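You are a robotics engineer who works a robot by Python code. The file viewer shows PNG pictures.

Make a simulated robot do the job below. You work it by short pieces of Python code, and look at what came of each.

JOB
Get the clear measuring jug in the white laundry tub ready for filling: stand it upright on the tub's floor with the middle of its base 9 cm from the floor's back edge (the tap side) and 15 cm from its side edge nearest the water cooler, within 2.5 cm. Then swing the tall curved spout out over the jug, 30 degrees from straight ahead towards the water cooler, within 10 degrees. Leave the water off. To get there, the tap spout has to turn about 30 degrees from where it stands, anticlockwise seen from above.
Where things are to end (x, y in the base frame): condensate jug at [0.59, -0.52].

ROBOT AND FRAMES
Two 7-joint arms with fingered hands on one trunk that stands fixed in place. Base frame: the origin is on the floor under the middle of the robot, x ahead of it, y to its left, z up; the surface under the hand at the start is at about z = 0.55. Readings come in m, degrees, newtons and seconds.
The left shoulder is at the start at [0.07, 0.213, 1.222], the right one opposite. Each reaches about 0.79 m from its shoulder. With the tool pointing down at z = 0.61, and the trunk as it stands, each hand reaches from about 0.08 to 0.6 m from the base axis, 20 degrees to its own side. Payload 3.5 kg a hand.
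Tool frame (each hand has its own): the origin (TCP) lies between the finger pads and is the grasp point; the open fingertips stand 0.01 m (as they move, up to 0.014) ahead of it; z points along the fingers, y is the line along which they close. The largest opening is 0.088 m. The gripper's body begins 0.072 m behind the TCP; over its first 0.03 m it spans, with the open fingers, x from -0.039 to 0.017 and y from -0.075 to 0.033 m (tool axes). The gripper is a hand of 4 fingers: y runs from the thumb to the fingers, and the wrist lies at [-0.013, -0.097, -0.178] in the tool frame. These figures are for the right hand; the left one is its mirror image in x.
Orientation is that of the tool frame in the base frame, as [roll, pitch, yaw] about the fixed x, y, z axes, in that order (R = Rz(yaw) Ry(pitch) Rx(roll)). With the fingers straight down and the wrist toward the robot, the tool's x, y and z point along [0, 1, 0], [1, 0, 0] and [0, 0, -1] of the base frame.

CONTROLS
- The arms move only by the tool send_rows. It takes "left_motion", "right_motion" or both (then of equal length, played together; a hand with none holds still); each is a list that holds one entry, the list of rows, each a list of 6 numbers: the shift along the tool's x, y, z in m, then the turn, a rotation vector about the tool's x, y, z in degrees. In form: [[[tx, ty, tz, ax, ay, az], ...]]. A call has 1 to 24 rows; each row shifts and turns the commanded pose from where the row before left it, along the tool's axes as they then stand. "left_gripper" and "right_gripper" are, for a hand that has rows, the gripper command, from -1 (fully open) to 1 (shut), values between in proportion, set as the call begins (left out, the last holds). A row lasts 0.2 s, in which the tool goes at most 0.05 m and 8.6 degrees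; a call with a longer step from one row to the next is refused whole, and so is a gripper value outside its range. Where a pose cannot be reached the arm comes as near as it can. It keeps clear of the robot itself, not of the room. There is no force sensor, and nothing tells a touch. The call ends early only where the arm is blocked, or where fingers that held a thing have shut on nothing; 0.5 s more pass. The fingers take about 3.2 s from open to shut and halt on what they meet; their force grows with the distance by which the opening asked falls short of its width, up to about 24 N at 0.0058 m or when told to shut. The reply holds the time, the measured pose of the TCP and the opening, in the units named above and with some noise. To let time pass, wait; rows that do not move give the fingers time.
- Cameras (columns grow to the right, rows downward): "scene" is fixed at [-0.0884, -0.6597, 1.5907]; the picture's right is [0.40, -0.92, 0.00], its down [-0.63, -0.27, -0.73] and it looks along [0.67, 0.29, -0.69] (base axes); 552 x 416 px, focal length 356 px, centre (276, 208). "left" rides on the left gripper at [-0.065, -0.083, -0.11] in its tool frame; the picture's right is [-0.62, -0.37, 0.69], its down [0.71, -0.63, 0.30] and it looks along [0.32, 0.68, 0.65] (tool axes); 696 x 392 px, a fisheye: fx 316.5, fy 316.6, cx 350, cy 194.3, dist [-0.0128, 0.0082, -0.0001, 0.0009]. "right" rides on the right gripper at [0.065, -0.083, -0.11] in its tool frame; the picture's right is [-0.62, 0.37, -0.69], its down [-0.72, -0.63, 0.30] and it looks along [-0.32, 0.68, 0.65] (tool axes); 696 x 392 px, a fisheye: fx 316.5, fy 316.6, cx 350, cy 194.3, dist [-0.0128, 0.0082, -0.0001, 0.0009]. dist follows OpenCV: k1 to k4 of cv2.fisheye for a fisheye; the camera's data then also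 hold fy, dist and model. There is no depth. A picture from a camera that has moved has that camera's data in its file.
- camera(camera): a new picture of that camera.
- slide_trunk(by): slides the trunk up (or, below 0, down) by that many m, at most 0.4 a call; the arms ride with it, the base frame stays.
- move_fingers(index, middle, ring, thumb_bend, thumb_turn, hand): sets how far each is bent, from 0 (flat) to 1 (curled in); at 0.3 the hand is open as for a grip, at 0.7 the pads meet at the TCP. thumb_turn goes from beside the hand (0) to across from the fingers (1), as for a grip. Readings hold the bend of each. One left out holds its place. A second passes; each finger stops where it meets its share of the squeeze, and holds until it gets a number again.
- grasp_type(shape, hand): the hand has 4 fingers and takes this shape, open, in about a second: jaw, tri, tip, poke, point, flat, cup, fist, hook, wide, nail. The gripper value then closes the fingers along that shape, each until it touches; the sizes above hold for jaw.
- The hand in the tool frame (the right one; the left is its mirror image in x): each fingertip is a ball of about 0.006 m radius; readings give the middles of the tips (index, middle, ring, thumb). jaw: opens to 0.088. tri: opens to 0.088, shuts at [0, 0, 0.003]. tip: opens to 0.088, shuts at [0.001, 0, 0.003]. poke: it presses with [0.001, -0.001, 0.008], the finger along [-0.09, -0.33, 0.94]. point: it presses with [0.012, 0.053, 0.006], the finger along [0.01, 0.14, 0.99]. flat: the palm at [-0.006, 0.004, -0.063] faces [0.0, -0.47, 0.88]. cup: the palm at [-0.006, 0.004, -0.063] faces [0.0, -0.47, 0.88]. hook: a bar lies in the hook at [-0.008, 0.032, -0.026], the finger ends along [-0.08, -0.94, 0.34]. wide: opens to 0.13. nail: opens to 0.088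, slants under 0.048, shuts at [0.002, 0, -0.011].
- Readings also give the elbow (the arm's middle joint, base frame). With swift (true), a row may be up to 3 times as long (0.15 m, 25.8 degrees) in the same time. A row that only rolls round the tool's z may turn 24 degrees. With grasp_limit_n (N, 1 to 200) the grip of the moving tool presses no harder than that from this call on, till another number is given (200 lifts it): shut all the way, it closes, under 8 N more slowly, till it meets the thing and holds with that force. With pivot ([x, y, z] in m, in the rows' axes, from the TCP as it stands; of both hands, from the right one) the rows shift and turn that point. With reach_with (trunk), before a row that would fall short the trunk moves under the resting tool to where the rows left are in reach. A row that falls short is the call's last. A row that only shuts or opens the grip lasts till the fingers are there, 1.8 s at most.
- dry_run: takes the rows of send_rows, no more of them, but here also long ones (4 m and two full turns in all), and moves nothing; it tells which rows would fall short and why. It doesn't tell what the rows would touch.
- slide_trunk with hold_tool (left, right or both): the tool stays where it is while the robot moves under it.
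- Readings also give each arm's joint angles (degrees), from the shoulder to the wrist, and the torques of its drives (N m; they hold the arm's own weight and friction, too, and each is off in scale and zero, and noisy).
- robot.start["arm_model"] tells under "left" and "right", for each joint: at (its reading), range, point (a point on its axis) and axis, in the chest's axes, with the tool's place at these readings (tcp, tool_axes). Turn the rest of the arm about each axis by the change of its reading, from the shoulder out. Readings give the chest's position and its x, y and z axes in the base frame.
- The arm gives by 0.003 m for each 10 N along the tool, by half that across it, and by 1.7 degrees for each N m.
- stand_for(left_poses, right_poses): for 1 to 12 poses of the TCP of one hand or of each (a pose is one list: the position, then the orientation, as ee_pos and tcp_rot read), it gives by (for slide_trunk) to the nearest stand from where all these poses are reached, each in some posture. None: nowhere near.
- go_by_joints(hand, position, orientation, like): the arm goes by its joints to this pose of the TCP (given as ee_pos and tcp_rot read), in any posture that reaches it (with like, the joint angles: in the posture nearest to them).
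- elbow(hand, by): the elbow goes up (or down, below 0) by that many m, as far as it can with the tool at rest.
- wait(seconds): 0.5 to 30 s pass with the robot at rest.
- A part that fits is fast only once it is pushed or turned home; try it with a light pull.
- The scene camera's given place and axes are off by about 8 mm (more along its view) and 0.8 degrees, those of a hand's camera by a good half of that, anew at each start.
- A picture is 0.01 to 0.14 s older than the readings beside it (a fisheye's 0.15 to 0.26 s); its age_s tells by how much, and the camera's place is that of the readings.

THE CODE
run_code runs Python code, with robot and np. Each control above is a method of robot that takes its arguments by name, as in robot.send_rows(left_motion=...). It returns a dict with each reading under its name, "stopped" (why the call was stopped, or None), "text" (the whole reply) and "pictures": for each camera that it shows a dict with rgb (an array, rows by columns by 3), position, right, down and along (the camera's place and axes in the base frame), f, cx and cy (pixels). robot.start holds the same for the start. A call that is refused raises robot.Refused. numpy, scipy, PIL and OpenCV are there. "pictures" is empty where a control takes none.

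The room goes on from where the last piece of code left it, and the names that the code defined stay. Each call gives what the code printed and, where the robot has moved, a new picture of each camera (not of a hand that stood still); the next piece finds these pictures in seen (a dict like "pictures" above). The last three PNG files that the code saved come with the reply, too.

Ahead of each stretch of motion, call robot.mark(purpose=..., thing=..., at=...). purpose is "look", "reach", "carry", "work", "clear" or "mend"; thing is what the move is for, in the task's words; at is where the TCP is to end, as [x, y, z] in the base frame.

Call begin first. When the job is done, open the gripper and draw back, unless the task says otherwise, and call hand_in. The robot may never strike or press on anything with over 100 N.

Request:
begin()

```text
The code runs in /workdir/runs/start0.
time: 0.0
left_ee_pos: [0.5368, -0.0224, 1.2851]
left_tcp_rot: [-179.9, -0.2, 90.2]
left_opening: 0.0876
left_shape: jaw
left_bend: [0.3, 0.3, 0.3, 0.3, 0.97]
left_fingertips: [[-0.0052, 0.0488, 0.0016], [0.0086, 0.0502, 0.0033], [0.023, 0.0493, 0.0004], [0.0005, -0.0495, 0.0012]]
left_joint angles: [158.7, -11.0, 39.4, 75.1, 39.4, -43.2, 1.9]
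left_joint torques: [10.41, 5.98, -0.11, -5.44, 0.01, 0.28, 0.11]
left_elbow: [0.1975, 0.1426, 1.4815]
right_ee_pos: [0.3348, -0.4521, 1.2851]
right_tcp_rot: [-179.9, -0.1, 90.0]
right_opening: 0.0878
right_shape: jaw
right_bend: [0.3, 0.3, 0.3, 0.3, 0.97]
right_fingertips: [[0.0054, 0.0491, 0.0025], [-0.009, 0.0499, 0.003], [-0.0225, 0.0499, -0.0001], [-0.0007, -0.0505, 0.0007]]
right_joint angles: [168.1, -1.9, -80.8, 104.4, -70.9, -37.6, -15.6]
right_joint torques: [4.43, -5.26, -1.54, -5.39, -0.28, 0.46, -0.02]
right_elbow: [0.138, -0.2292, 1.5113]
trunk travel left (down, up): [-0.785, 0.055]
chest position: [0.0029, -0.0022, 1.2228]
chest axes: [[1.0, 0.0004, -0.0022], [-0.0004, 1.0, 0.0014], [0.0022, -0.0014, 1.0]]
at 0 s; pictures: scene, right, left
```

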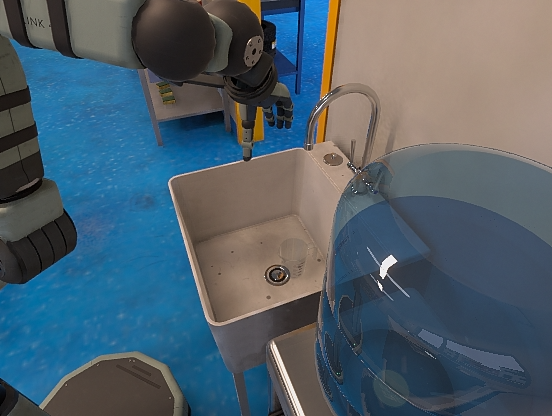

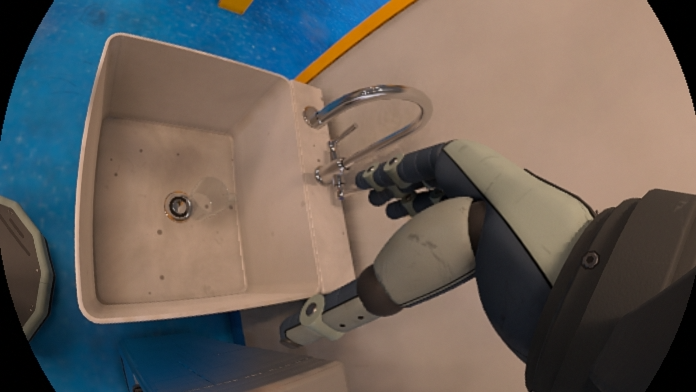

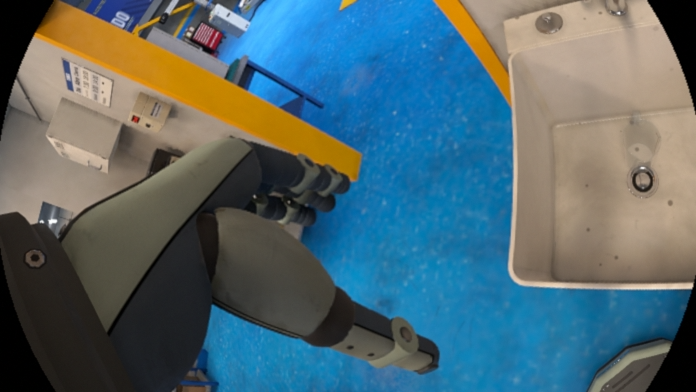

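```python
from PIL import Image
import cv2, json
S=robot.start
print(S.keys())
for k,p in S['pictures'].items():
    print(k,{a:(b if a!='rgb' else b.shape) for a,b in p.items()})
print(S['arm_model'])
def zoom(p,box,s,name):
    im=Image.fromarray(p['rgb'] if isinstance(p,dict) else p).crop(box)
    im=im.resize((int(im.width*s),int(im.height*s)),Image.LANCZOS); im.save(name)
P0=S['pictures']
zoom(P0['scene'],(160,70,400,340),4,'a.png')
zoom(P0['right'],(60,20,440,340),3,'b.png')
zoom(P0['left'],(490,0,696,300),4,'c.png')
```

```text
dict_keys(['stopped', 'text', 'time', 'left_ee_pos', 'left_tcp_rot', 'left_opening', 'left_shape', 'left_bend', 'left_fingertips', 'left_joint angles', 'left_joint torques', 'left_elbow', 'right_ee_pos', 'right_tcp_rot', 'right_opening', 'right_shape', 'right_bend', 'right_fingertips', 'right_joint angles', 'right_joint torques', 'right_elbow', 'trunk travel left (down, up)', 'chest position', 'chest axes', 'pictures', 'arm_model'])
scene {'position': array([-0.0884, -0.6597,  1.5907]), 'right': array([ 0.3976, -0.9176,  0.    ]), 'down': array([-0.6295, -0.2727, -0.7276]), 'along': array([ 0.6676,  0.2893, -0.686 ]), 'f': 356.1, 'cx': 276.0, 'cy': 208.0, 'age_s': 0.039, 'rgb': (416, 552, 3)}
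right {'position': array([ 0.2509, -0.3868,  1.3948]), 'right': array([ 0.3686, -0.621 ,  0.6917]), 'down': array([-0.6312, -0.7134, -0.3041]), 'along': array([ 0.6824, -0.3246, -0.655 ]), 'f': 316.5, 'cx': 350.0, 'cy': 194.3, 'fy': 316.6, 'dist': array([-0.0128,  0.0082, -0.0001,  0.0009]), 'model': 'fisheye', 'age_s': 0.173, 'rgb': (392, 696, 3)}
left {'position': array([ 0.4545, -0.0866,  1.3949]), 'right': array([-0.3688, -0.6187, -0.6937]), 'down': array([-0.6324,  0.714 , -0.3007]), 'along': array([ 0.6814,  0.3278, -0.6546]), 'f': 316.5, 'cx': 350.0, 'cy': 194.3, 'fy': 316.6, 'dist': array([-0.0128,  0.0082, -0.0001,  0.0009]), 'model': 'fisheye', 'age_s': 0.216, 'rgb': (392, 696, 3)}
{'left': {'at': [158.7, -10.99, 39.4, 75.08, 39.4, -43.17, 1.89], 'range': [[-66.0, 170.0], [-23.0, 147.0], [-147.0, 147.0], [2.0, 144.0], [-84.0, 84.0], [-115.0, 115.0], [-172.0, 172.0]], 'point': [[0.0673, 0.1471, 0.0001], [0.0673, 0.2146, 0.0], [0.0987, 0.1979, 0.0811], [0.1915, 0.1407, 0.2589], [0.3616, -0.0043, 0.2559], [0.4328, -0.0059, 0.2437], [0.466, -0.0059, 0.1999]], 'axis': [[0.0, -1.0, 0.0014], [-0.9325, 0.0005, 0.3612], [-0.3545, 0.1893, -0.9157], [0.6451, 0.7584, -0.093], [0.1683, -0.0224, 0.9855], [-0.0254, -0.9995, -0.0184], [-0.6035, 0.0007, 0.7973]], 'slides': [False, False, False, False, False, False, False], 'tcp': [0.5301, -0.0186, 0.0661], 'tool_axes': [[-0.0009, 1.0, -0.0015], [1.0, 0.0009, 0.0021], [0.0021, -0.0015, -1.0]]}, 'right': {'at': [168.07, -1.95, -80.78, 104.41, -70.9, -37.62, -15.61], 'range': [[-66.0, 170.0], [-23.0, 147.0], [-147.0, 147.0], [2.0, 144.0], [-84.0, 84.0], [-115.0, 115.0], [-172.0, 172.0]], 'point': [[0.0673, -0.1437, 0.0005], [0.0673, -0.2112, 0.0006], [0.0854, -0.208, 0.0872], [0.1324, -0.2293, 0.2893], [0.1632, -0.449, 0.2631], [0.2317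, -0.4609, 0.2432], [0.2649, -0.461, 0.1994]], 'axis': [[0.0, -1.0, 0.0014], [0.9788, -0.0003, -0.2047], [0.2045, 0.0353, 0.9782], [0.9651, 0.1598, -0.2076], [-0.2388, 0.2113, -0.9478], [-0.2141, -0.9635, -0.1608], [0.6045, -0.0014, -0.7966]], 'slides': [False, False, False, False, False, False, False], 'tcp': [0.3291, -0.4487, 0.0656], 'tool_axes': [[-0.0002, 1.0, -0.0019], [1.0, 0.0002, 0.0033], [0.0033, -0.0019, -1.0]]}}
at 0 s; pictures: a.png, b.png, c.png
```

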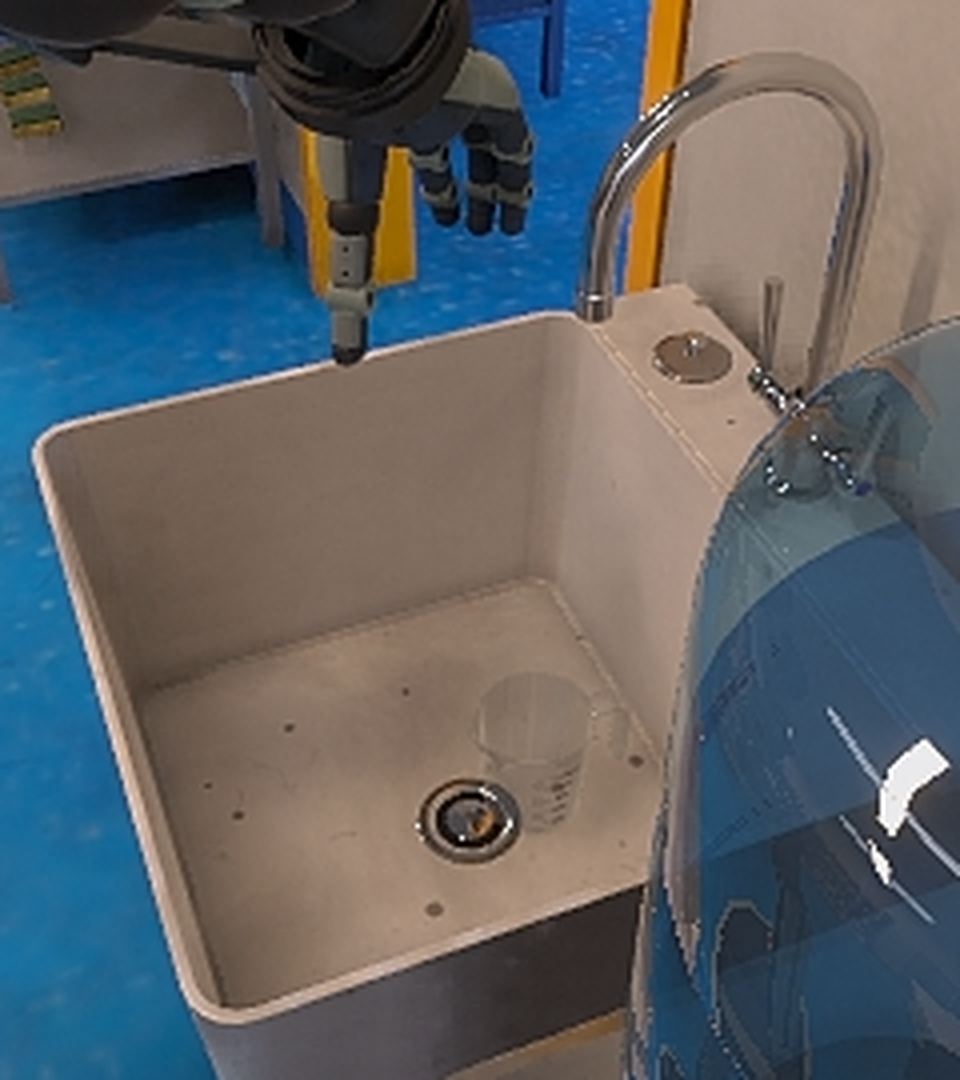

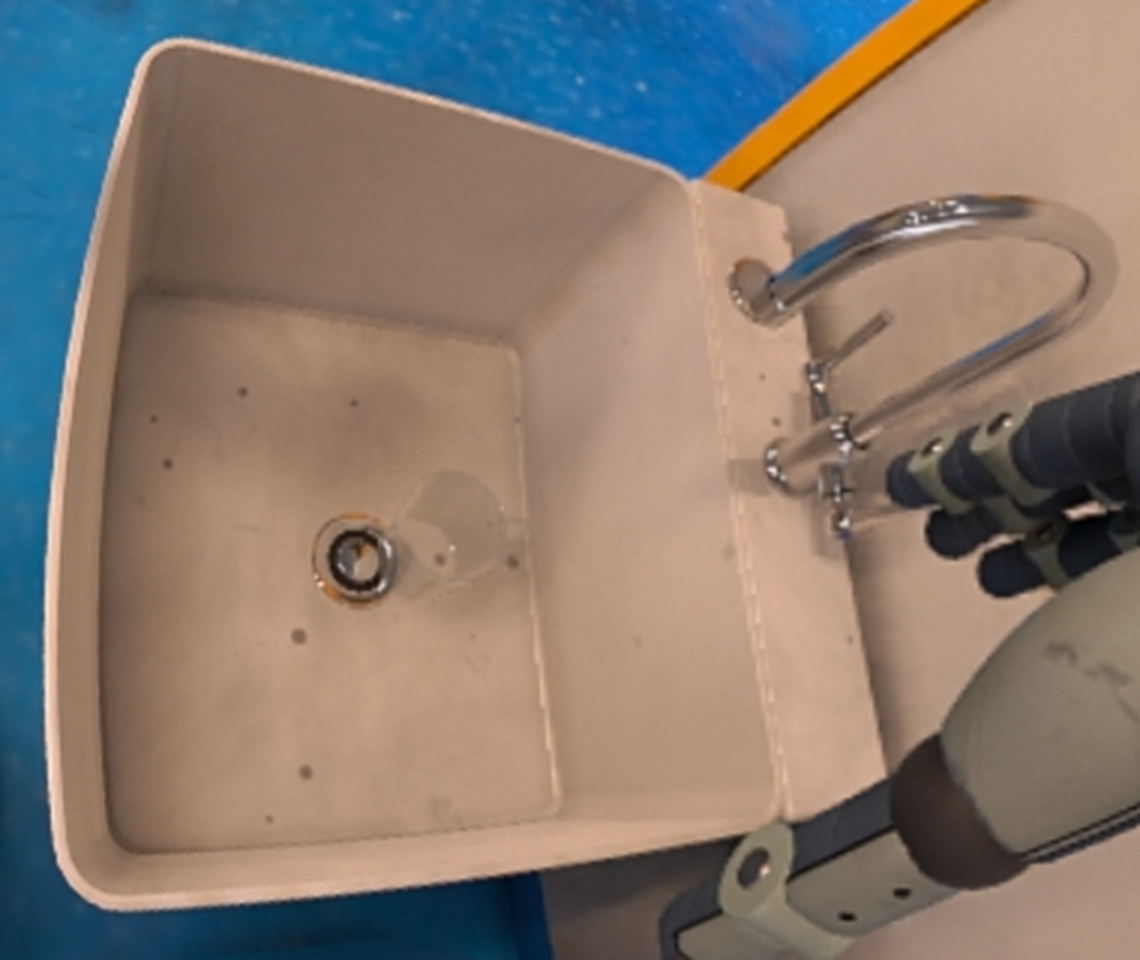

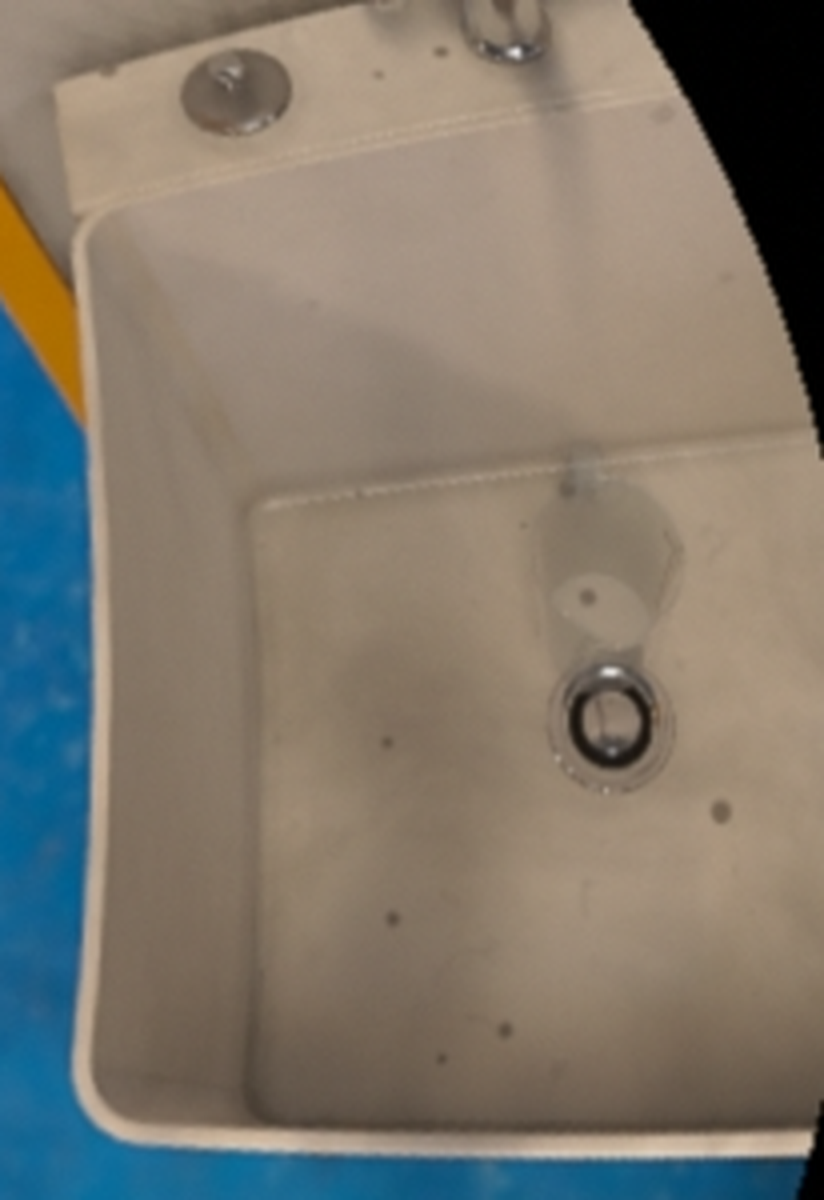

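```python
from scipy.spatial.transform import Rotation as Rot
from scipy.optimize import least_squares
def avg(cam,n=8):
    ps=[robot.camera(camera=cam)['pictures'][cam] for _ in range(n)]
    p=dict(ps[-1]); a=np.mean([q['rgb'].astype(float) for q in ps],0)
    p['flt']=a; p['rgb']=np.clip(a+.5,0,255).astype(np.uint8)
    for k in ['position','right','down','along']:
        p[k]=np.mean([q[k] for q in ps],0)
    return p
def ray(p,u,v):
    x=(u-p['cx'])/p['f']; y=(v-p['cy'])/p.get('fy',p['f'])
    if p.get('model')=='fisheye':
        td=np.hypot(x,y); t=td; k=p['dist']
        for _ in range(20):
            t=td/(1+k[0]*t**2+k[1]*t**4+k[2]*t**6+k[3]*t**8)
        d=np.array([np.sin(t)*x/td,np.sin(t)*y/td,np.cos(t)])
    else: d=np.array([x,y,1.])
    d=d[0]*p['right']+d[1]*p['down']+d[2]*p['along']
    return np.array(p['position']),d/np.linalg.norm(d)
def proj(p,X):
    X=np.atleast_2d(X)-p['position']
    x=X@p['right'];y=X@p['down'];z=X@p['along']
    if p.get('model')=='fisheye':
        r=np.hypot(x,y);t=np.arctan2(r,z);k=p['dist']
        td=t*(1+k[0]*t**2+k[1]*t**4+k[2]*t**6+k[3]*t**8)
        return np.c_[p['cx']+p['f']*td*x/r,p['cy']+p['fy']*td*y/r]
    return np.c_[p['cx']+p['f']*x/z,p['cy']+p['f']*y/z]
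def tri(obs):
    A=np.zeros((3,3));b=np.zeros(3);rs=[ray(*o) for o in obs]
    for o,d in rs:
        M=np.eye(3)-np.outer(d,d);A+=M;b+=M@o
    X=np.linalg.solve(A,b)
    return X.round(4),[round(float(np.linalg.norm(np.cross(X-o,d))),4) for o,d in rs]
def onz(p,u,v,z):
    o,d=ray(p,u,v);return (o+d*(z-o[2])/d[2]).round(4)
A0={c:avg(c) for c in ['scene','right','left']}
s,r,l=A0['scene'],A0['right'],A0['left']
sa=lambda x,y:(s,160+x/4-.5,70+y/4-.5)
rb=lambda x,y:(r,60+x/3-.5,20+y/3-.5)
lc=lambda x,y:(l,490+x/4-.5,y/4-.5)
pts={'drain':[sa(468,821),rb(357,559),lc(611,724)],
'spot1':[sa(434,909),rb(298,636),lc(721,811)],
'spot2':[sa(405,691),rb(354,403),lc(387,742)],
'spot3':[sa(289,728),rb(243,392),lc(393,918)],
'spot4':[sa(238,815),rb(168,464),lc(505,1029)],
'spot5':[sa(636,762),rb(513,562),lc(568,488)],
'floorBL':[sa(540,580),rb(515,348),lc(258,503)],
'plug':[sa(692,358),lc(237,92)],
'deckBL':[sa(686,286),rb(783,207),lc(57,88)],
'tapbase':[sa(797,474),rb(785,466),lc(508,32)],
'tip':[sa(595,315),rb(765,305)],
'rimFL':[sa(42,440),rb(160,47),lc(95,1120)],
'rimFR':[sa(212,1018),rb(75,890)],
'jugrim':[sa(535,718),rb(452,527),lc(610,552)],
'leverL':[sa(773,281),rb(888,317)],
}
for k,o in pts.items(): print(k,*tri(o))
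def enh(p,box,sc,name,lo=1,hi=99):
    a=(p['flt'] if 'flt' in p else p['rgb'].astype(float))[box[1]:box[3],box[0]:box[2]]
    a=cv2.resize(a,None,fx=sc,fy=sc,interpolation=cv2.INTER_CUBIC)
    l_,h_=np.percentile(a,lo,axis=(0,1)),np.percentile(a,hi,axis=(0,1))
    a=np.clip((a-l_)/(h_-l_)*255,0,255).astype(np.uint8)
    if name: Image.fromarray(a).save(name)
    return a
enh(s,(260,225,335,295),12,'a.png',5,99.5)
enh(r,(170,165,250,235),12,'b.png',5,99.5)
enh(l,(610,100,680,185),12,'c.png',5,99.5)
```

```text
drain [ 0.5747 -0.3699  0.5907] [0.0054, 0.0024, 0.004]
spot1 [ 0.4854 -0.3784  0.5896] [0.0053, 0.0023, 0.0039]
spot2 [ 0.6802 -0.2614  0.5944] [0.0073, 0.0059, 0.0044]
spot3 [ 0.6011 -0.1846  0.5937] [0.0057, 0.0056, 0.0041]
spot4 [ 0.5022 -0.1897  0.5916] [0.0044, 0.0048, 0.0041]
spot5 [ 0.6907 -0.4801  0.5897] [0.0073, 0.0042, 0.0033]
floorBL [ 0.854  -0.327   0.6074] [0.0068, 0.0056, 0.0025]
plug [ 0.8758 -0.4421  0.8904] [0.008, 0.008]
deckBL [ 0.9883 -0.4019  0.879 ] [0.0123, 0.0072, 0.0051]
tapbase [ 0.762  -0.5558  0.8859] [0.0128, 0.0089, 0.0041]
tip [ 0.6411 -0.4298  1.0751] [0.0062, 0.0062]
rimFL [ 0.5774 -0.0099  0.8848] [0.0067, 0.0088, 0.0052]
rimFR [ 0.2151 -0.3772  0.8751] [0.0002, 0.0002]
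jugrim [ 0.6153 -0.4105  0.6983] [0.0073, 0.0057, 0.0024]
leverL [ 0.818  -0.5083  1.0128] [0.0095, 0.0095]
at 0 s; pictures: a.png, b.png, c.png
```

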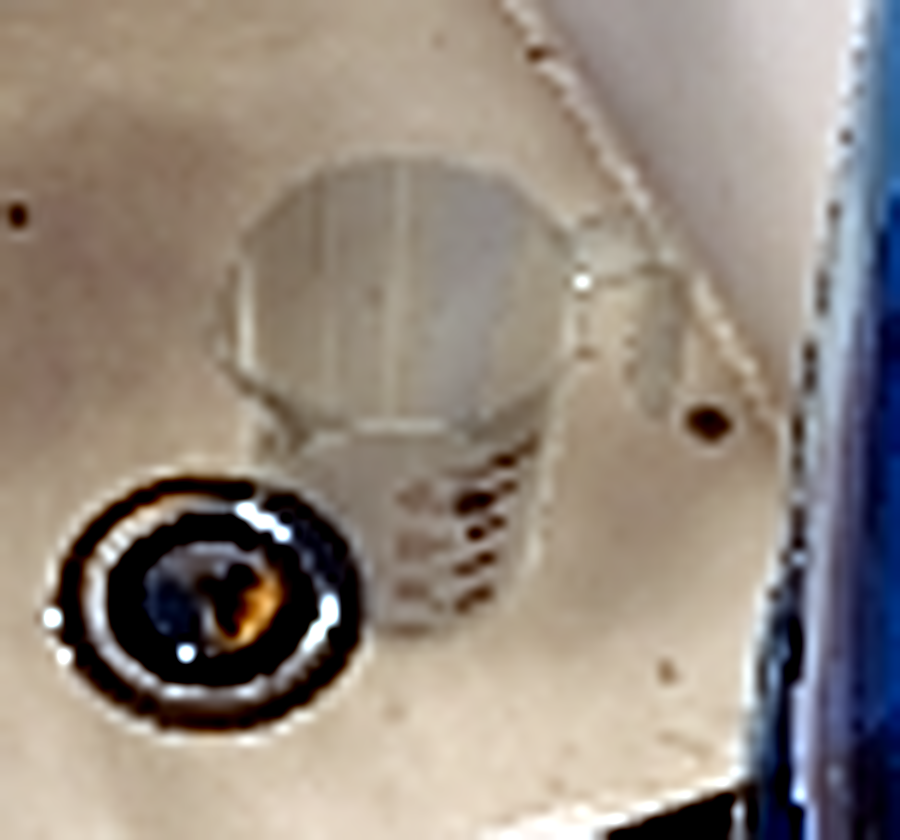

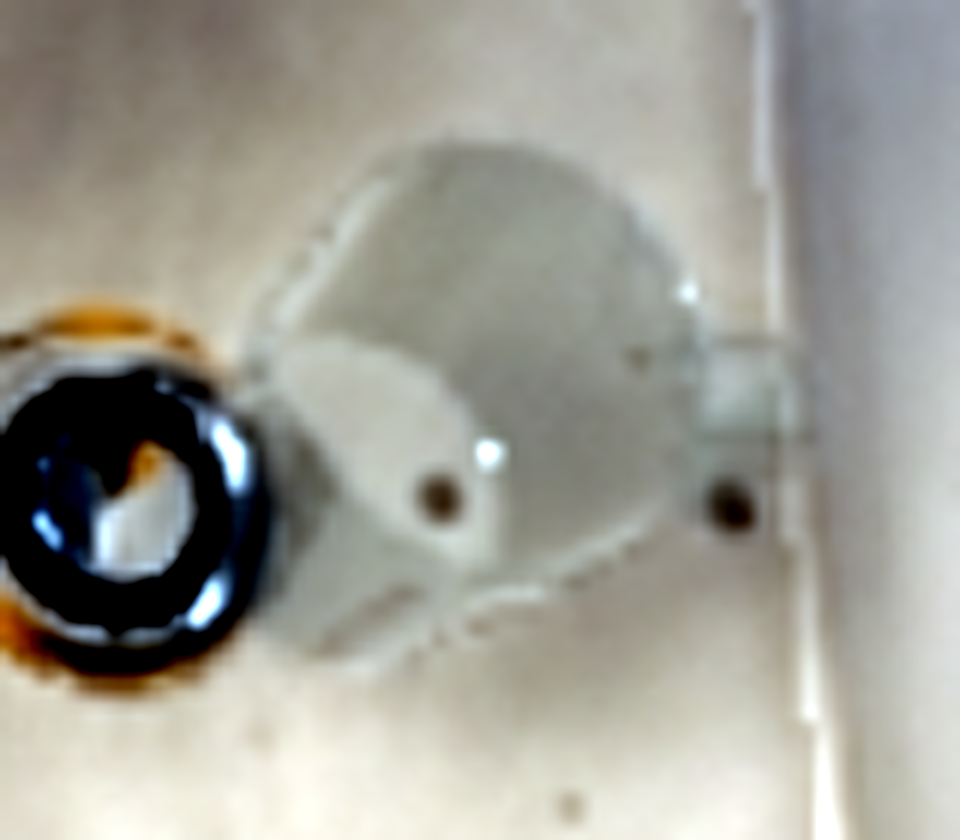

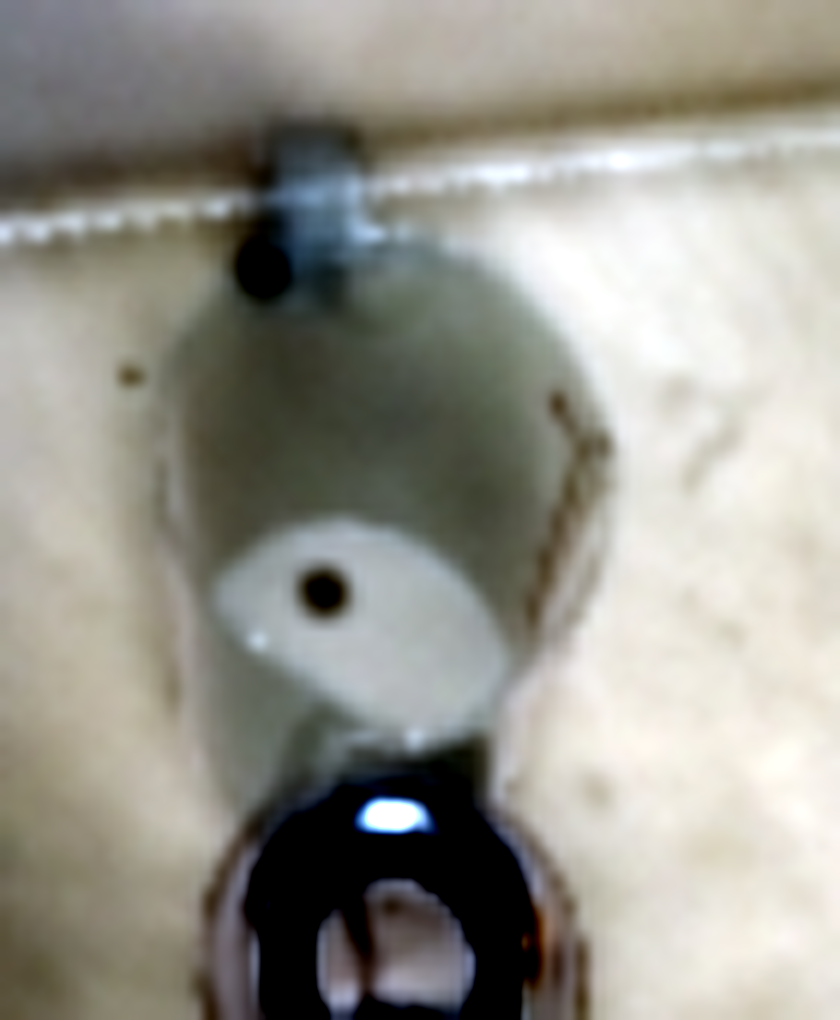

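```python
def adj(p,x):
    q=dict(p);R=Rot.from_rotvec(x[3:]).as_matrix()
    q['position']=p['position']+x[:3]
    for k in ['right','down','along']: q[k]=R@p[k]
    return q
names=['drain','spot1','spot2','spot3','spot4','spot5','floorBL','plug','deckBL','tapbase','tip','leverL']
wt={'drain':.5,'floorBL':1,'plug':.7,'deckBL':1,'tapbase':1.5,'tip':1.5,'leverL':.7}
cams=[s,r,l]
def ci(p): return [i for i,c in enumerate(cams) if c is p][0]
def res(x):
    cs=[adj(c,x[6*i:6*i+6]) for i,c in enumerate(cams)];o=[]
    for j,n in enumerate(names):
        X=x[18+3*j:21+3*j]
        for p,u,v in pts[n]: o+=list((proj(cs[ci(p)],X)[0]-[u,v])/wt.get(n,.35))
    for i,(a,b) in enumerate([(.006,.55),(.003,.3),(.003,.3)]):
        o+=list(x[6*i:6*i+3]/a)+list(x[6*i+3:6*i+6]/np.radians(b))
    return o
x0=np.r_[np.zeros(18),np.concatenate([tri(pts[n])[0] for n in names])]
sol=least_squares(res,x0);x=sol.x
print(sol.cost)
for i in range(3): print(x[6*i:6*i+3].round(4),np.degrees(x[6*i+3:6*i+6]).round(2))
W={n:x[18+3*j:21+3*j] for j,n in enumerate(names)}
for n in W: print(n,W[n].round(4))
s1,r1,l1=[adj(c,x[6*i:6*i+6]) for i,c in enumerate(cams)]
def ortho(p,z,xr,yr,res_=0.001,grid=0.05):
    xs=np.arange(xr[1],xr[0],-res_);ys=np.arange(yr[1],yr[0],-res_)
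    Y,X=np.meshgrid(ys,xs);uv=proj(p,np.c_[X.ravel(),Y.ravel(),np.full(X.size,z)]).reshape(*X.shape,2).astype(np.float32)
    im=cv2.remap(p['rgb'],uv[...,0],uv[...,1],cv2.INTER_CUBIC)
    for gx in np.arange(np.ceil(xr[0]/grid)*grid,xr[1],grid):
        for gy in np.arange(np.ceil(yr[0]/grid)*grid,yr[1],grid):
            cv2.circle(im,(int(round((yr[1]-gy)/res_)),int(round((xr[1]-gx)/res_))),1,(255,0,0),-1)
        cv2.putText(im,'%.2f'%gx,(0,int((xr[1]-gx)/res_)+4),0,.4,(255,255,0))
    for gy in np.arange(np.ceil(yr[0]/grid)*grid,yr[1],grid): cv2.putText(im,'%.2f'%gy,(int((yr[1]-gy)/res_)-20,12),0,.4,(255,255,0))
    return im
Image.fromarray(ortho(r1,W['spot1'][2],(.15,1.05),(-.9,.05))).save('a.png')
Image.fromarray(ortho(r1,W['deckBL'][2],(.0,1.05),(-1.0,.05))).save('b.png')
Image.fromarray(ortho(s1,W['deckBL'][2],(.0,1.05),(-1.0,.05))).save('c.png')
```

```text
7.896245338617368
[ 0.0008  0.0025 -0.0067] [-0.44  0.51  0.1 ]
[-0.0024 -0.0009  0.004 ] [-0.01  0.01 -0.08]
[ 0.0022  0.0003 -0.0023] [ 0.2  -0.15  0.19]
drain [ 0.5816 -0.3716  0.5625]
spot1 [ 0.4896 -0.3803  0.5622]
spot2 [ 0.6915 -0.2598  0.5623]
spot3 [ 0.61   -0.1807  0.5612]
spot4 [ 0.5074 -0.1863  0.5607]
spot5 [ 0.7005 -0.4844  0.5625]
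floorBL [ 0.8704 -0.3274  0.5774]
plug [ 0.8847 -0.4436  0.8713]
deckBL [ 1.0005 -0.4028  0.8632]
tapbase [ 0.7697 -0.5596  0.8709]
tip [ 0.6465 -0.4308  1.0634]
leverL [ 0.8173 -0.5101  1.0045]
at 0 s; pictures: a.png, b.png, c.png
```

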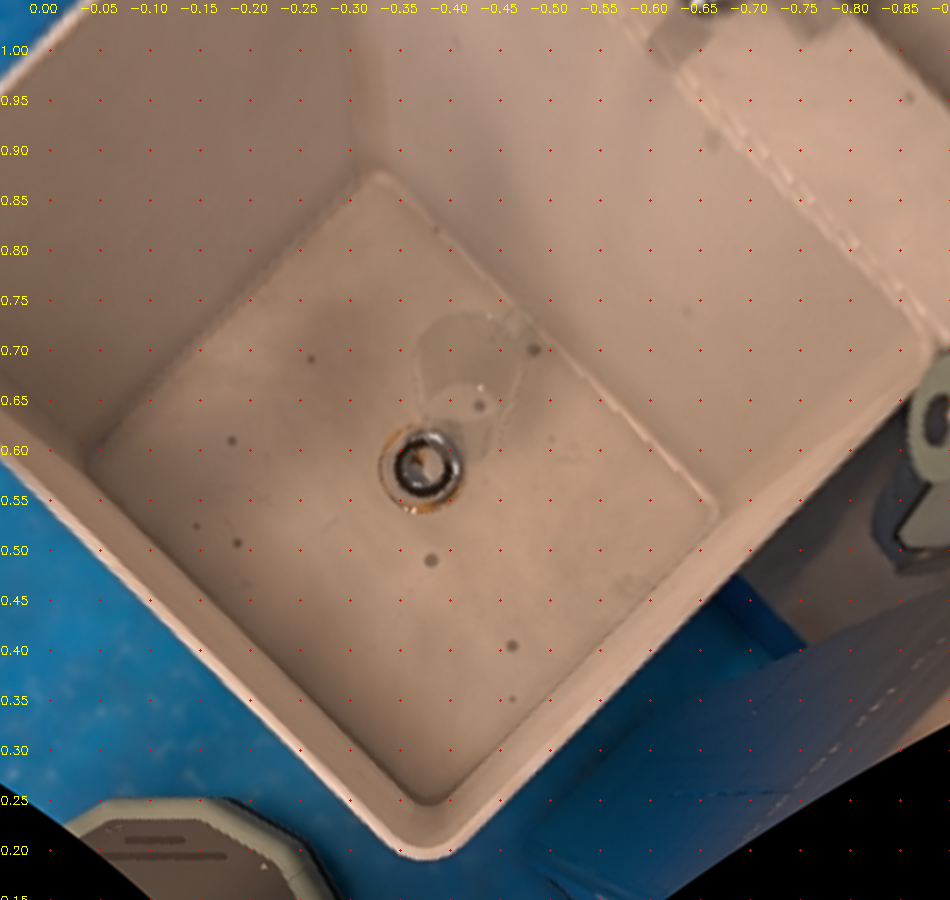

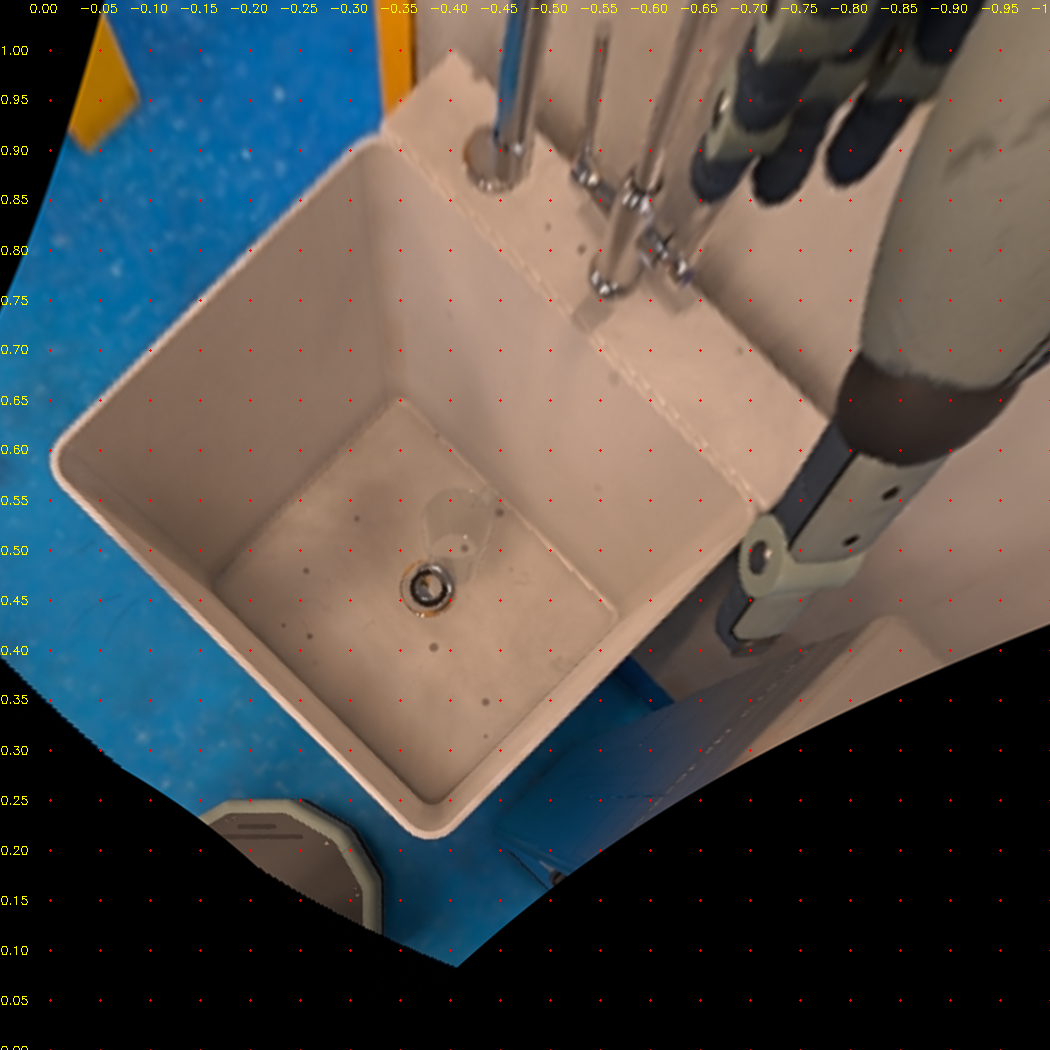

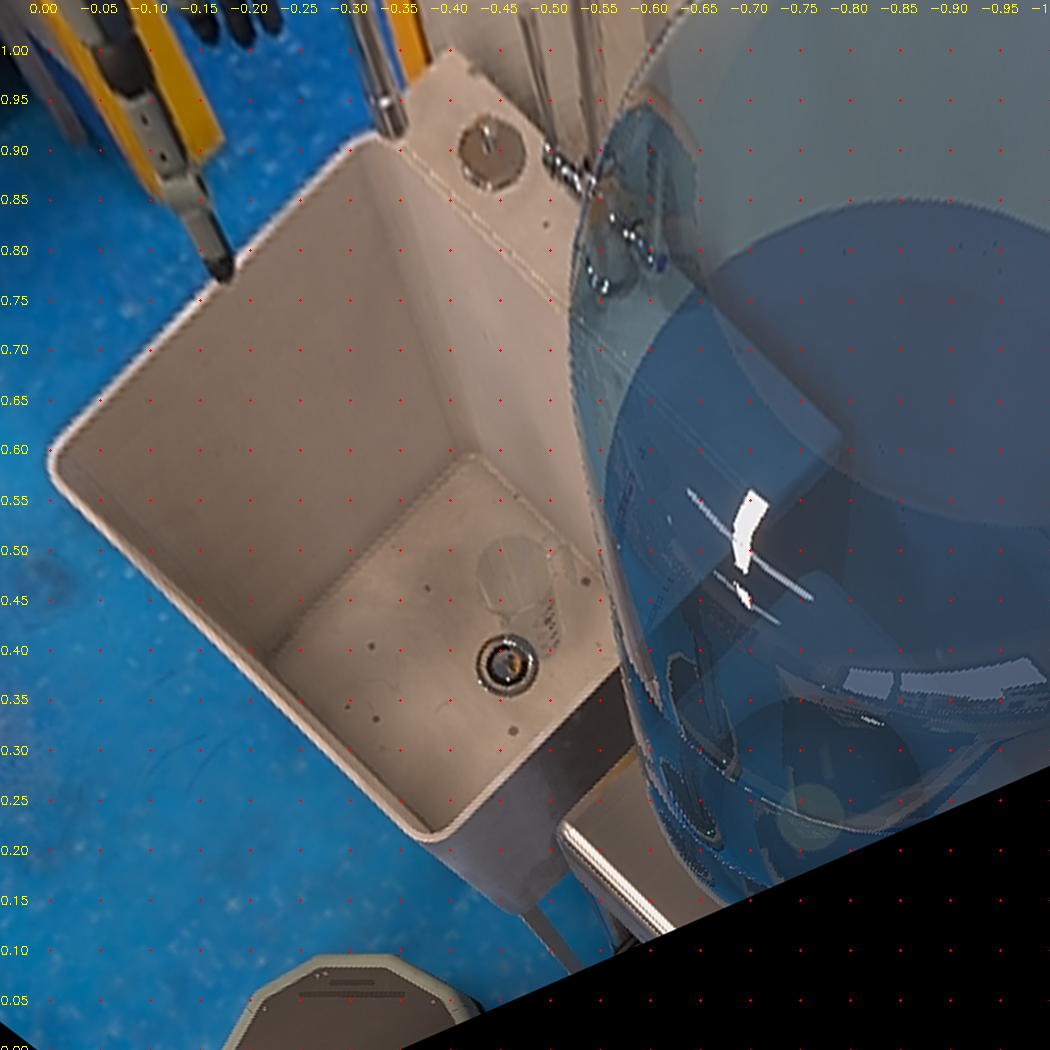

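```python
enh(r,(80,290,400,392),4,'a.png',1,99)
zoom(s,(240,120,552,416),3.5,'b.png')
# jug fit
ea=lambda x,y:(s1,260+x/12-.5,225+y/12-.5)
eb=lambda x,y:(r1,170+x/12-.5,165+y/12-.5)
ec=lambda x,y:(l1,610+x/12-.5,100+y/12-.5)
rim=[ea(240,240),ea(300,178),ea(400,152),ea(500,178),ea(565,235),ea(572,330),ea(520,400),ea(400,430),
 eb(380,165),eb(480,140),eb(580,165),eb(660,240),eb(700,340),eb(690,470),eb(620,545),eb(400,520),eb(330,455),
 ec(175,345),ec(230,275),ec(400,235),ec(510,280),ec(590,370),ec(615,480),ec(595,590),ec(300,680),ec(220,610)]
base=[ea(400,640),ea(480,615),eb(340,338),eb(430,372),eb(490,460),eb(497,540),eb(340,665),ec(260,550),ec(340,520),ec(430,555),ec(495,640)]
def fitc(obs,z0):
    def f(x): return [np.linalg.norm(onz_(p,u,v,x[2])[:2]-x[:2])-x[3] for p,u,v in obs]
    q=least_squares(f,[.62,-.41,z0,.045]);return q.x.round(4),np.std(q.fun).round(4)
def onz_(p,u,v,z):
    o,d=ray(p,u,v);return (o+d*(z-o[2])/d[2])
print(fitc(rim,.68),fitc(base,.56))
print('handle',tri([ea(660,235),eb(795,385),ec(310,125)]))
```

```text
(array([ 0.6248, -0.4123,  0.6761,  0.0481]), np.float64(0.001)) (array([ 0.6259, -0.4124,  0.5643,  0.0393]), np.float64(0.0006))
handle (array([ 0.6791, -0.4668,  0.665 ]), [0.0013, 0.0025, 0.0013])
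at 0 s; pictures: a.png, b.png
```

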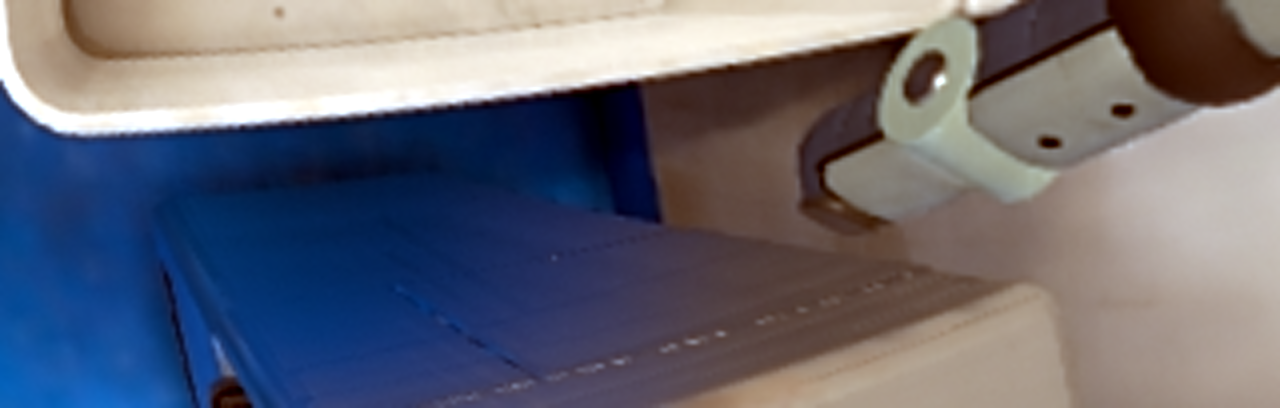

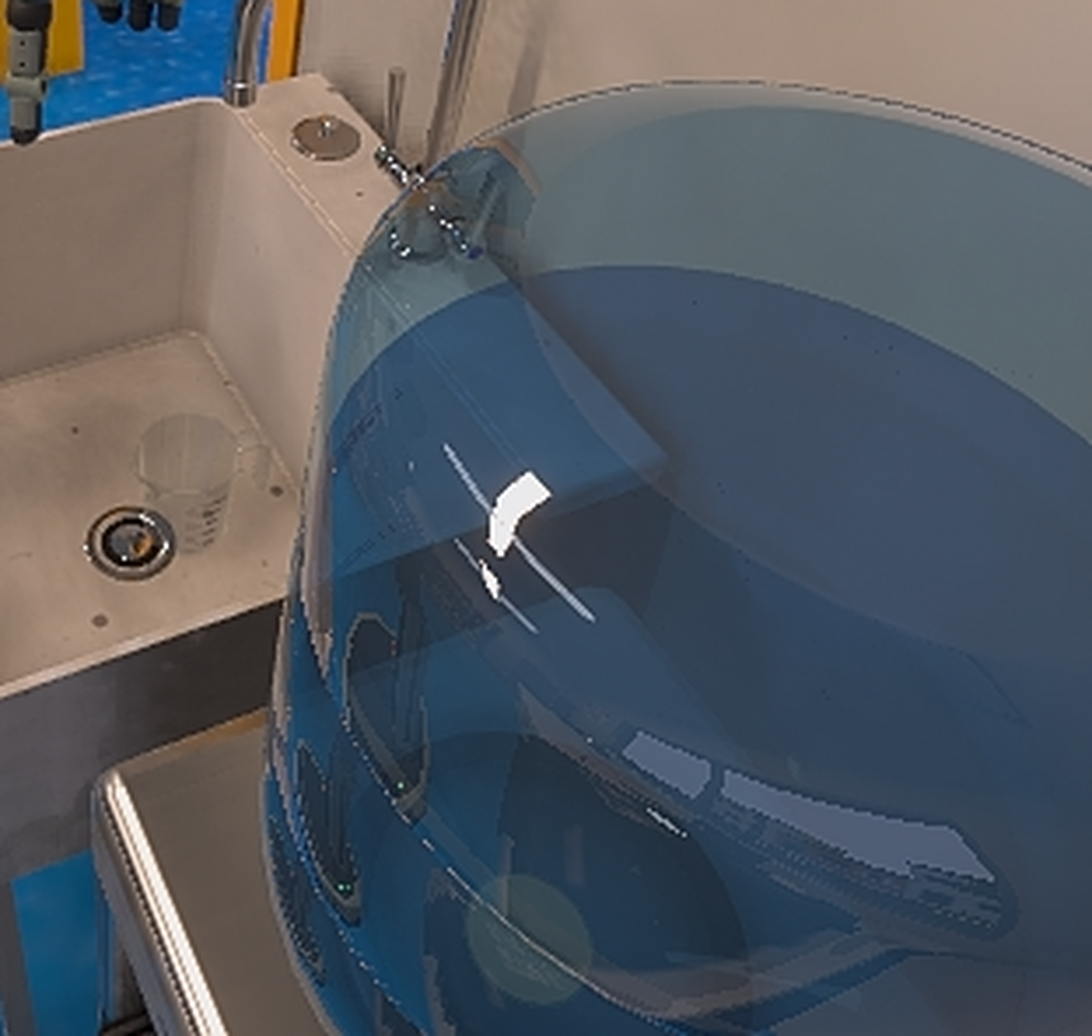

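```python
sb=lambda x,y:(s1,240+x/3.5-.5,120+y/3.5-.5)
cb,e=tri([sb(605,588),(r1,80+1035/4,290+285/4)]);print('cooler back corner',cb,e)
print('front corner',onz(*sb(100,775),cb[2]),'neck',onz(*sb(530,937),cb[2]),onz(*sb(530,937),cb[2]-.05))
print('foot',onz(r1,80+160/4,290+205/4,0),onz(r1,80+420/4,290+172/4,0))
wat=[sb(335,420),sb(400,335),sb(500,285),sb(640,266),sb(800,290),sb(950,355),sb(1085,455)]
top=[sb(365,250),sb(450,160),sb(560,102),sb(720,80),sb(900,105),sb(1085,170)]
for nm,ob in [('water',wat),('top',top)]:
  for z in [1.25,1.3,1.35,1.4,1.45]:
    Q=np.array([onz_(*o,z)[:2] for o in ob])
    q=least_squares(lambda x:np.linalg.norm(Q-x[:2],axis=1)-x[2],[.15,-.75,.13]);print(nm,z,q.x.round(3))
# spout fit
sa1=lambda x,y:(s1,160+x/4-.5,70+y/4-.5)
rb1=lambda x,y:(r1,60+x/3-.5,20+y/3-.5)
so=[sa1(596,300),sa1(600,240),sa1(622,170),sa1(670,110),sa1(720,80),sa1(775,70),sa1(830,88),sa1(862,135),sa1(862,200),sa1(845,280),sa1(825,360),
 rb1(780,295),rb1(830,260),rb1(890,227),rb1(960,213),rb1(1030,217),rb1(1085,240),rb1(1100,275),rb1(1075,315),rb1(1010,352),rb1(930,395),rb1(865,430)]
def spout(x,n=150):
    bx,by,a,R,zc=x;d=np.array([np.cos(a),np.sin(a),0]);B=np.array([bx,by,0]);Z=np.array([0,0,1.])
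    o=[B+Z*z for z in np.linspace(.87,zc,n)]
    o+=[B+d*R*(1-np.cos(t))+Z*(zc+R*np.sin(t)) for t in np.linspace(0,np.pi,n)]
    o+=[B+d*2*R+Z*z for z in np.linspace(zc,1.06,n//2)]
    return np.array(o)
def f(x):
    C=spout(x,600);return [np.min(np.linalg.norm(proj(p,C)-[u,v],axis=1)) for p,u,v in so]
q=least_squares(f,[.77,-.56,np.radians(135),.09,1.12],diff_step=1e-3);SP=q.x;print(SP,np.degrees(SP[2]),np.round(q.fun,1))
```

```text
cooler back corner [ 0.399  -0.75    0.9653] [0.0005, 0.0005]
front corner [ 0.179  -0.5279  0.9653] neck [ 0.188  -0.7459  0.9653] [ 0.2102 -0.7531  0.9153]
foot [ 0.1725 -0.5343  0.    ] [ 0.3843 -0.7374  0.    ]
water 1.25 [ 0.209 -0.748  0.138]
water 1.3 [ 0.164 -0.734  0.117]
water 1.35 [ 0.12  -0.721  0.096]
water 1.4 [ 0.076 -0.707  0.076]
water 1.45 [594.736 222.285 635.094]
top 1.25 [ 0.31  -0.787  0.191]
top 1.3 [ 0.251 -0.768  0.162]
top 1.35 [ 0.191 -0.748  0.134]
top 1.4 [ 0.132 -0.729  0.105]
top 1.45 [ 0.072 -0.709  0.076]
[ 0.76978302 -0.56366884  2.33250466  0.09199807  1.11815923] 133.64267266134686 [0.1 0.1 0.4 1.  0.9 0.3 0.3 0.1 0.6 0.8 0.1 0.3 0.5 0.6 0.  0.9 0.8 0.2
 0.1 0.6 0.3 0.1]
at 0 s; pictures: none, as the robot has not moved
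```

```python
def Rdown(a):
    a=np.radians(a);y=np.array([np.cos(a),np.sin(a),0]);z=np.array([0,0,-1.]);return np.c_[np.cross(y,z),y,z]
def rpy(R): return Rot.from_matrix(R).as_euler('xyz',degrees=True)
def Rm(e): return Rot.from_euler('xyz',e,degrees=True).as_matrix()
def pose(p,R): return [float(v) for v in list(p)+list(rpy(R))]
for a in [0,10,20,35]:
    o=robot.stand_for(right_poses=[pose([.625,-.408,.65],Rdown(a)),pose([.588,-.514,.65],Rdown(a)),pose([.588,-.514,.75],Rdown(a))])
    print(a,o['text'])
M=S['arm_model']['right']
def fk(q,ch=np.array(S['chest position']),M=M):
    Rr=np.eye(3);t=np.zeros(3);Ps=[]
    for i in range(7):
        p=np.array(M['point'][i]);ax=np.array(M['axis'][i]);Ps.append(Rr@p+t)
        Ri=Rot.from_rotvec(ax/np.linalg.norm(ax)*np.radians(q[i]-M['at'][i])).as_matrix()
        t=t+Rr@(p-Ri@p);Rr=Rr@Ri
    return Rr@np.array(M['tcp'])+t+ch,Rr@np.array(M['tool_axes']).T,np.array(Ps)+ch
def rows_from(poses,p,R):
    out=[]
    for p2,R2 in poses:
        out.append([float(v) for v in np.r_[R.T@(np.array(p2)-p),Rot.from_matrix(R.T@R2).as_rotvec(degrees=True)]]);p,R=np.array(p2),R2
    return out
p0=np.array(S['right_ee_pos']);R0=Rm(S['right_tcp_rot'])
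for dz in [0,.1,.15,.2,.25]:
    o=robot.dry_run(right_motion=[rows_from([([.625,-.408,.73+dz],Rdown(10)),([.625,-.408,.65+dz],Rdown(10)),([.588,-.514,.65+dz],Rdown(0))],p0,R0)])
    print(dz,o['text'],[k for k in o])
```

```text
0 by: -0.3
10 by: -0.3
20 by: -0.3
35 by: None
0 right hand would fall short: row 1, 2, 3 (row 1: the arm is stretched; short by 0.019 m and 0.0 degrees; the last pose is in reach with the trunk moved by -0.25 m; with reach_with the robot looks for a place from which the rows are in reach)
right fingertips at the last pose, as now bent (base frame): [[0.637, -0.509, 0.649], [0.638, -0.523, 0.648], [0.638, -0.537, 0.651], [0.538, -0.514, 0.65]] ['stopped', 'text', 'right hand would fall short', 'right fingertips at the last pose, as now bent (base frame)', 'pictures']
0.1 right hand would fall short: row 3 (row 3: the arm is stretched; short by 0.059 m and 5.0 degrees; the last pose is in reach with the trunk moved by -0.15 m; with reach_with the robot looks for a place from which the rows are in reach)
right fingertips at the last pose, as now bent (base frame): [[0.637, -0.509, 0.749], [0.638, -0.523, 0.748], [0.638, -0.537, 0.751], [0.538, -0.514, 0.75]] ['stopped', 'text', 'right hand would fall short', 'right fingertips at the last pose, as now bent (base frame)', 'pictures']
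0.15 every row is in reach
right fingertips at the last pose, as now bent (base frame): [[0.637, -0.509, 0.799], [0.638, -0.523, 0.798], [0.638, -0.537, 0.801], [0.538, -0.514, 0.8]] ['stopped', 'text', 'every row is in reach', 'right fingertips at the last pose, as now bent (base frame)', 'pictures']
0.2 every row is in reach
right fingertips at the last pose, as now bent (base frame): [[0.636, -0.509, 0.849], [0.637, -0.523, 0.848], [0.637, -0.537, 0.851], [0.537, -0.514, 0.85]] ['stopped', 'text', 'every row is in reach', 'right fingertips at the last pose, as now bent (base frame)', 'pictures']
0.25 every row is in reach
right fingertips at the last pose, as now bent (base frame): [[0.636, -0.509, 0.899], [0.637, -0.523, 0.898], [0.637, -0.537, 0.901], [0.537, -0.514, 0.9]] ['stopped', 'text', 'every row is in reach', 'right fingertips at the last pose, as now bent (base frame)', 'pictures']
at 0 s; pictures: scene
```

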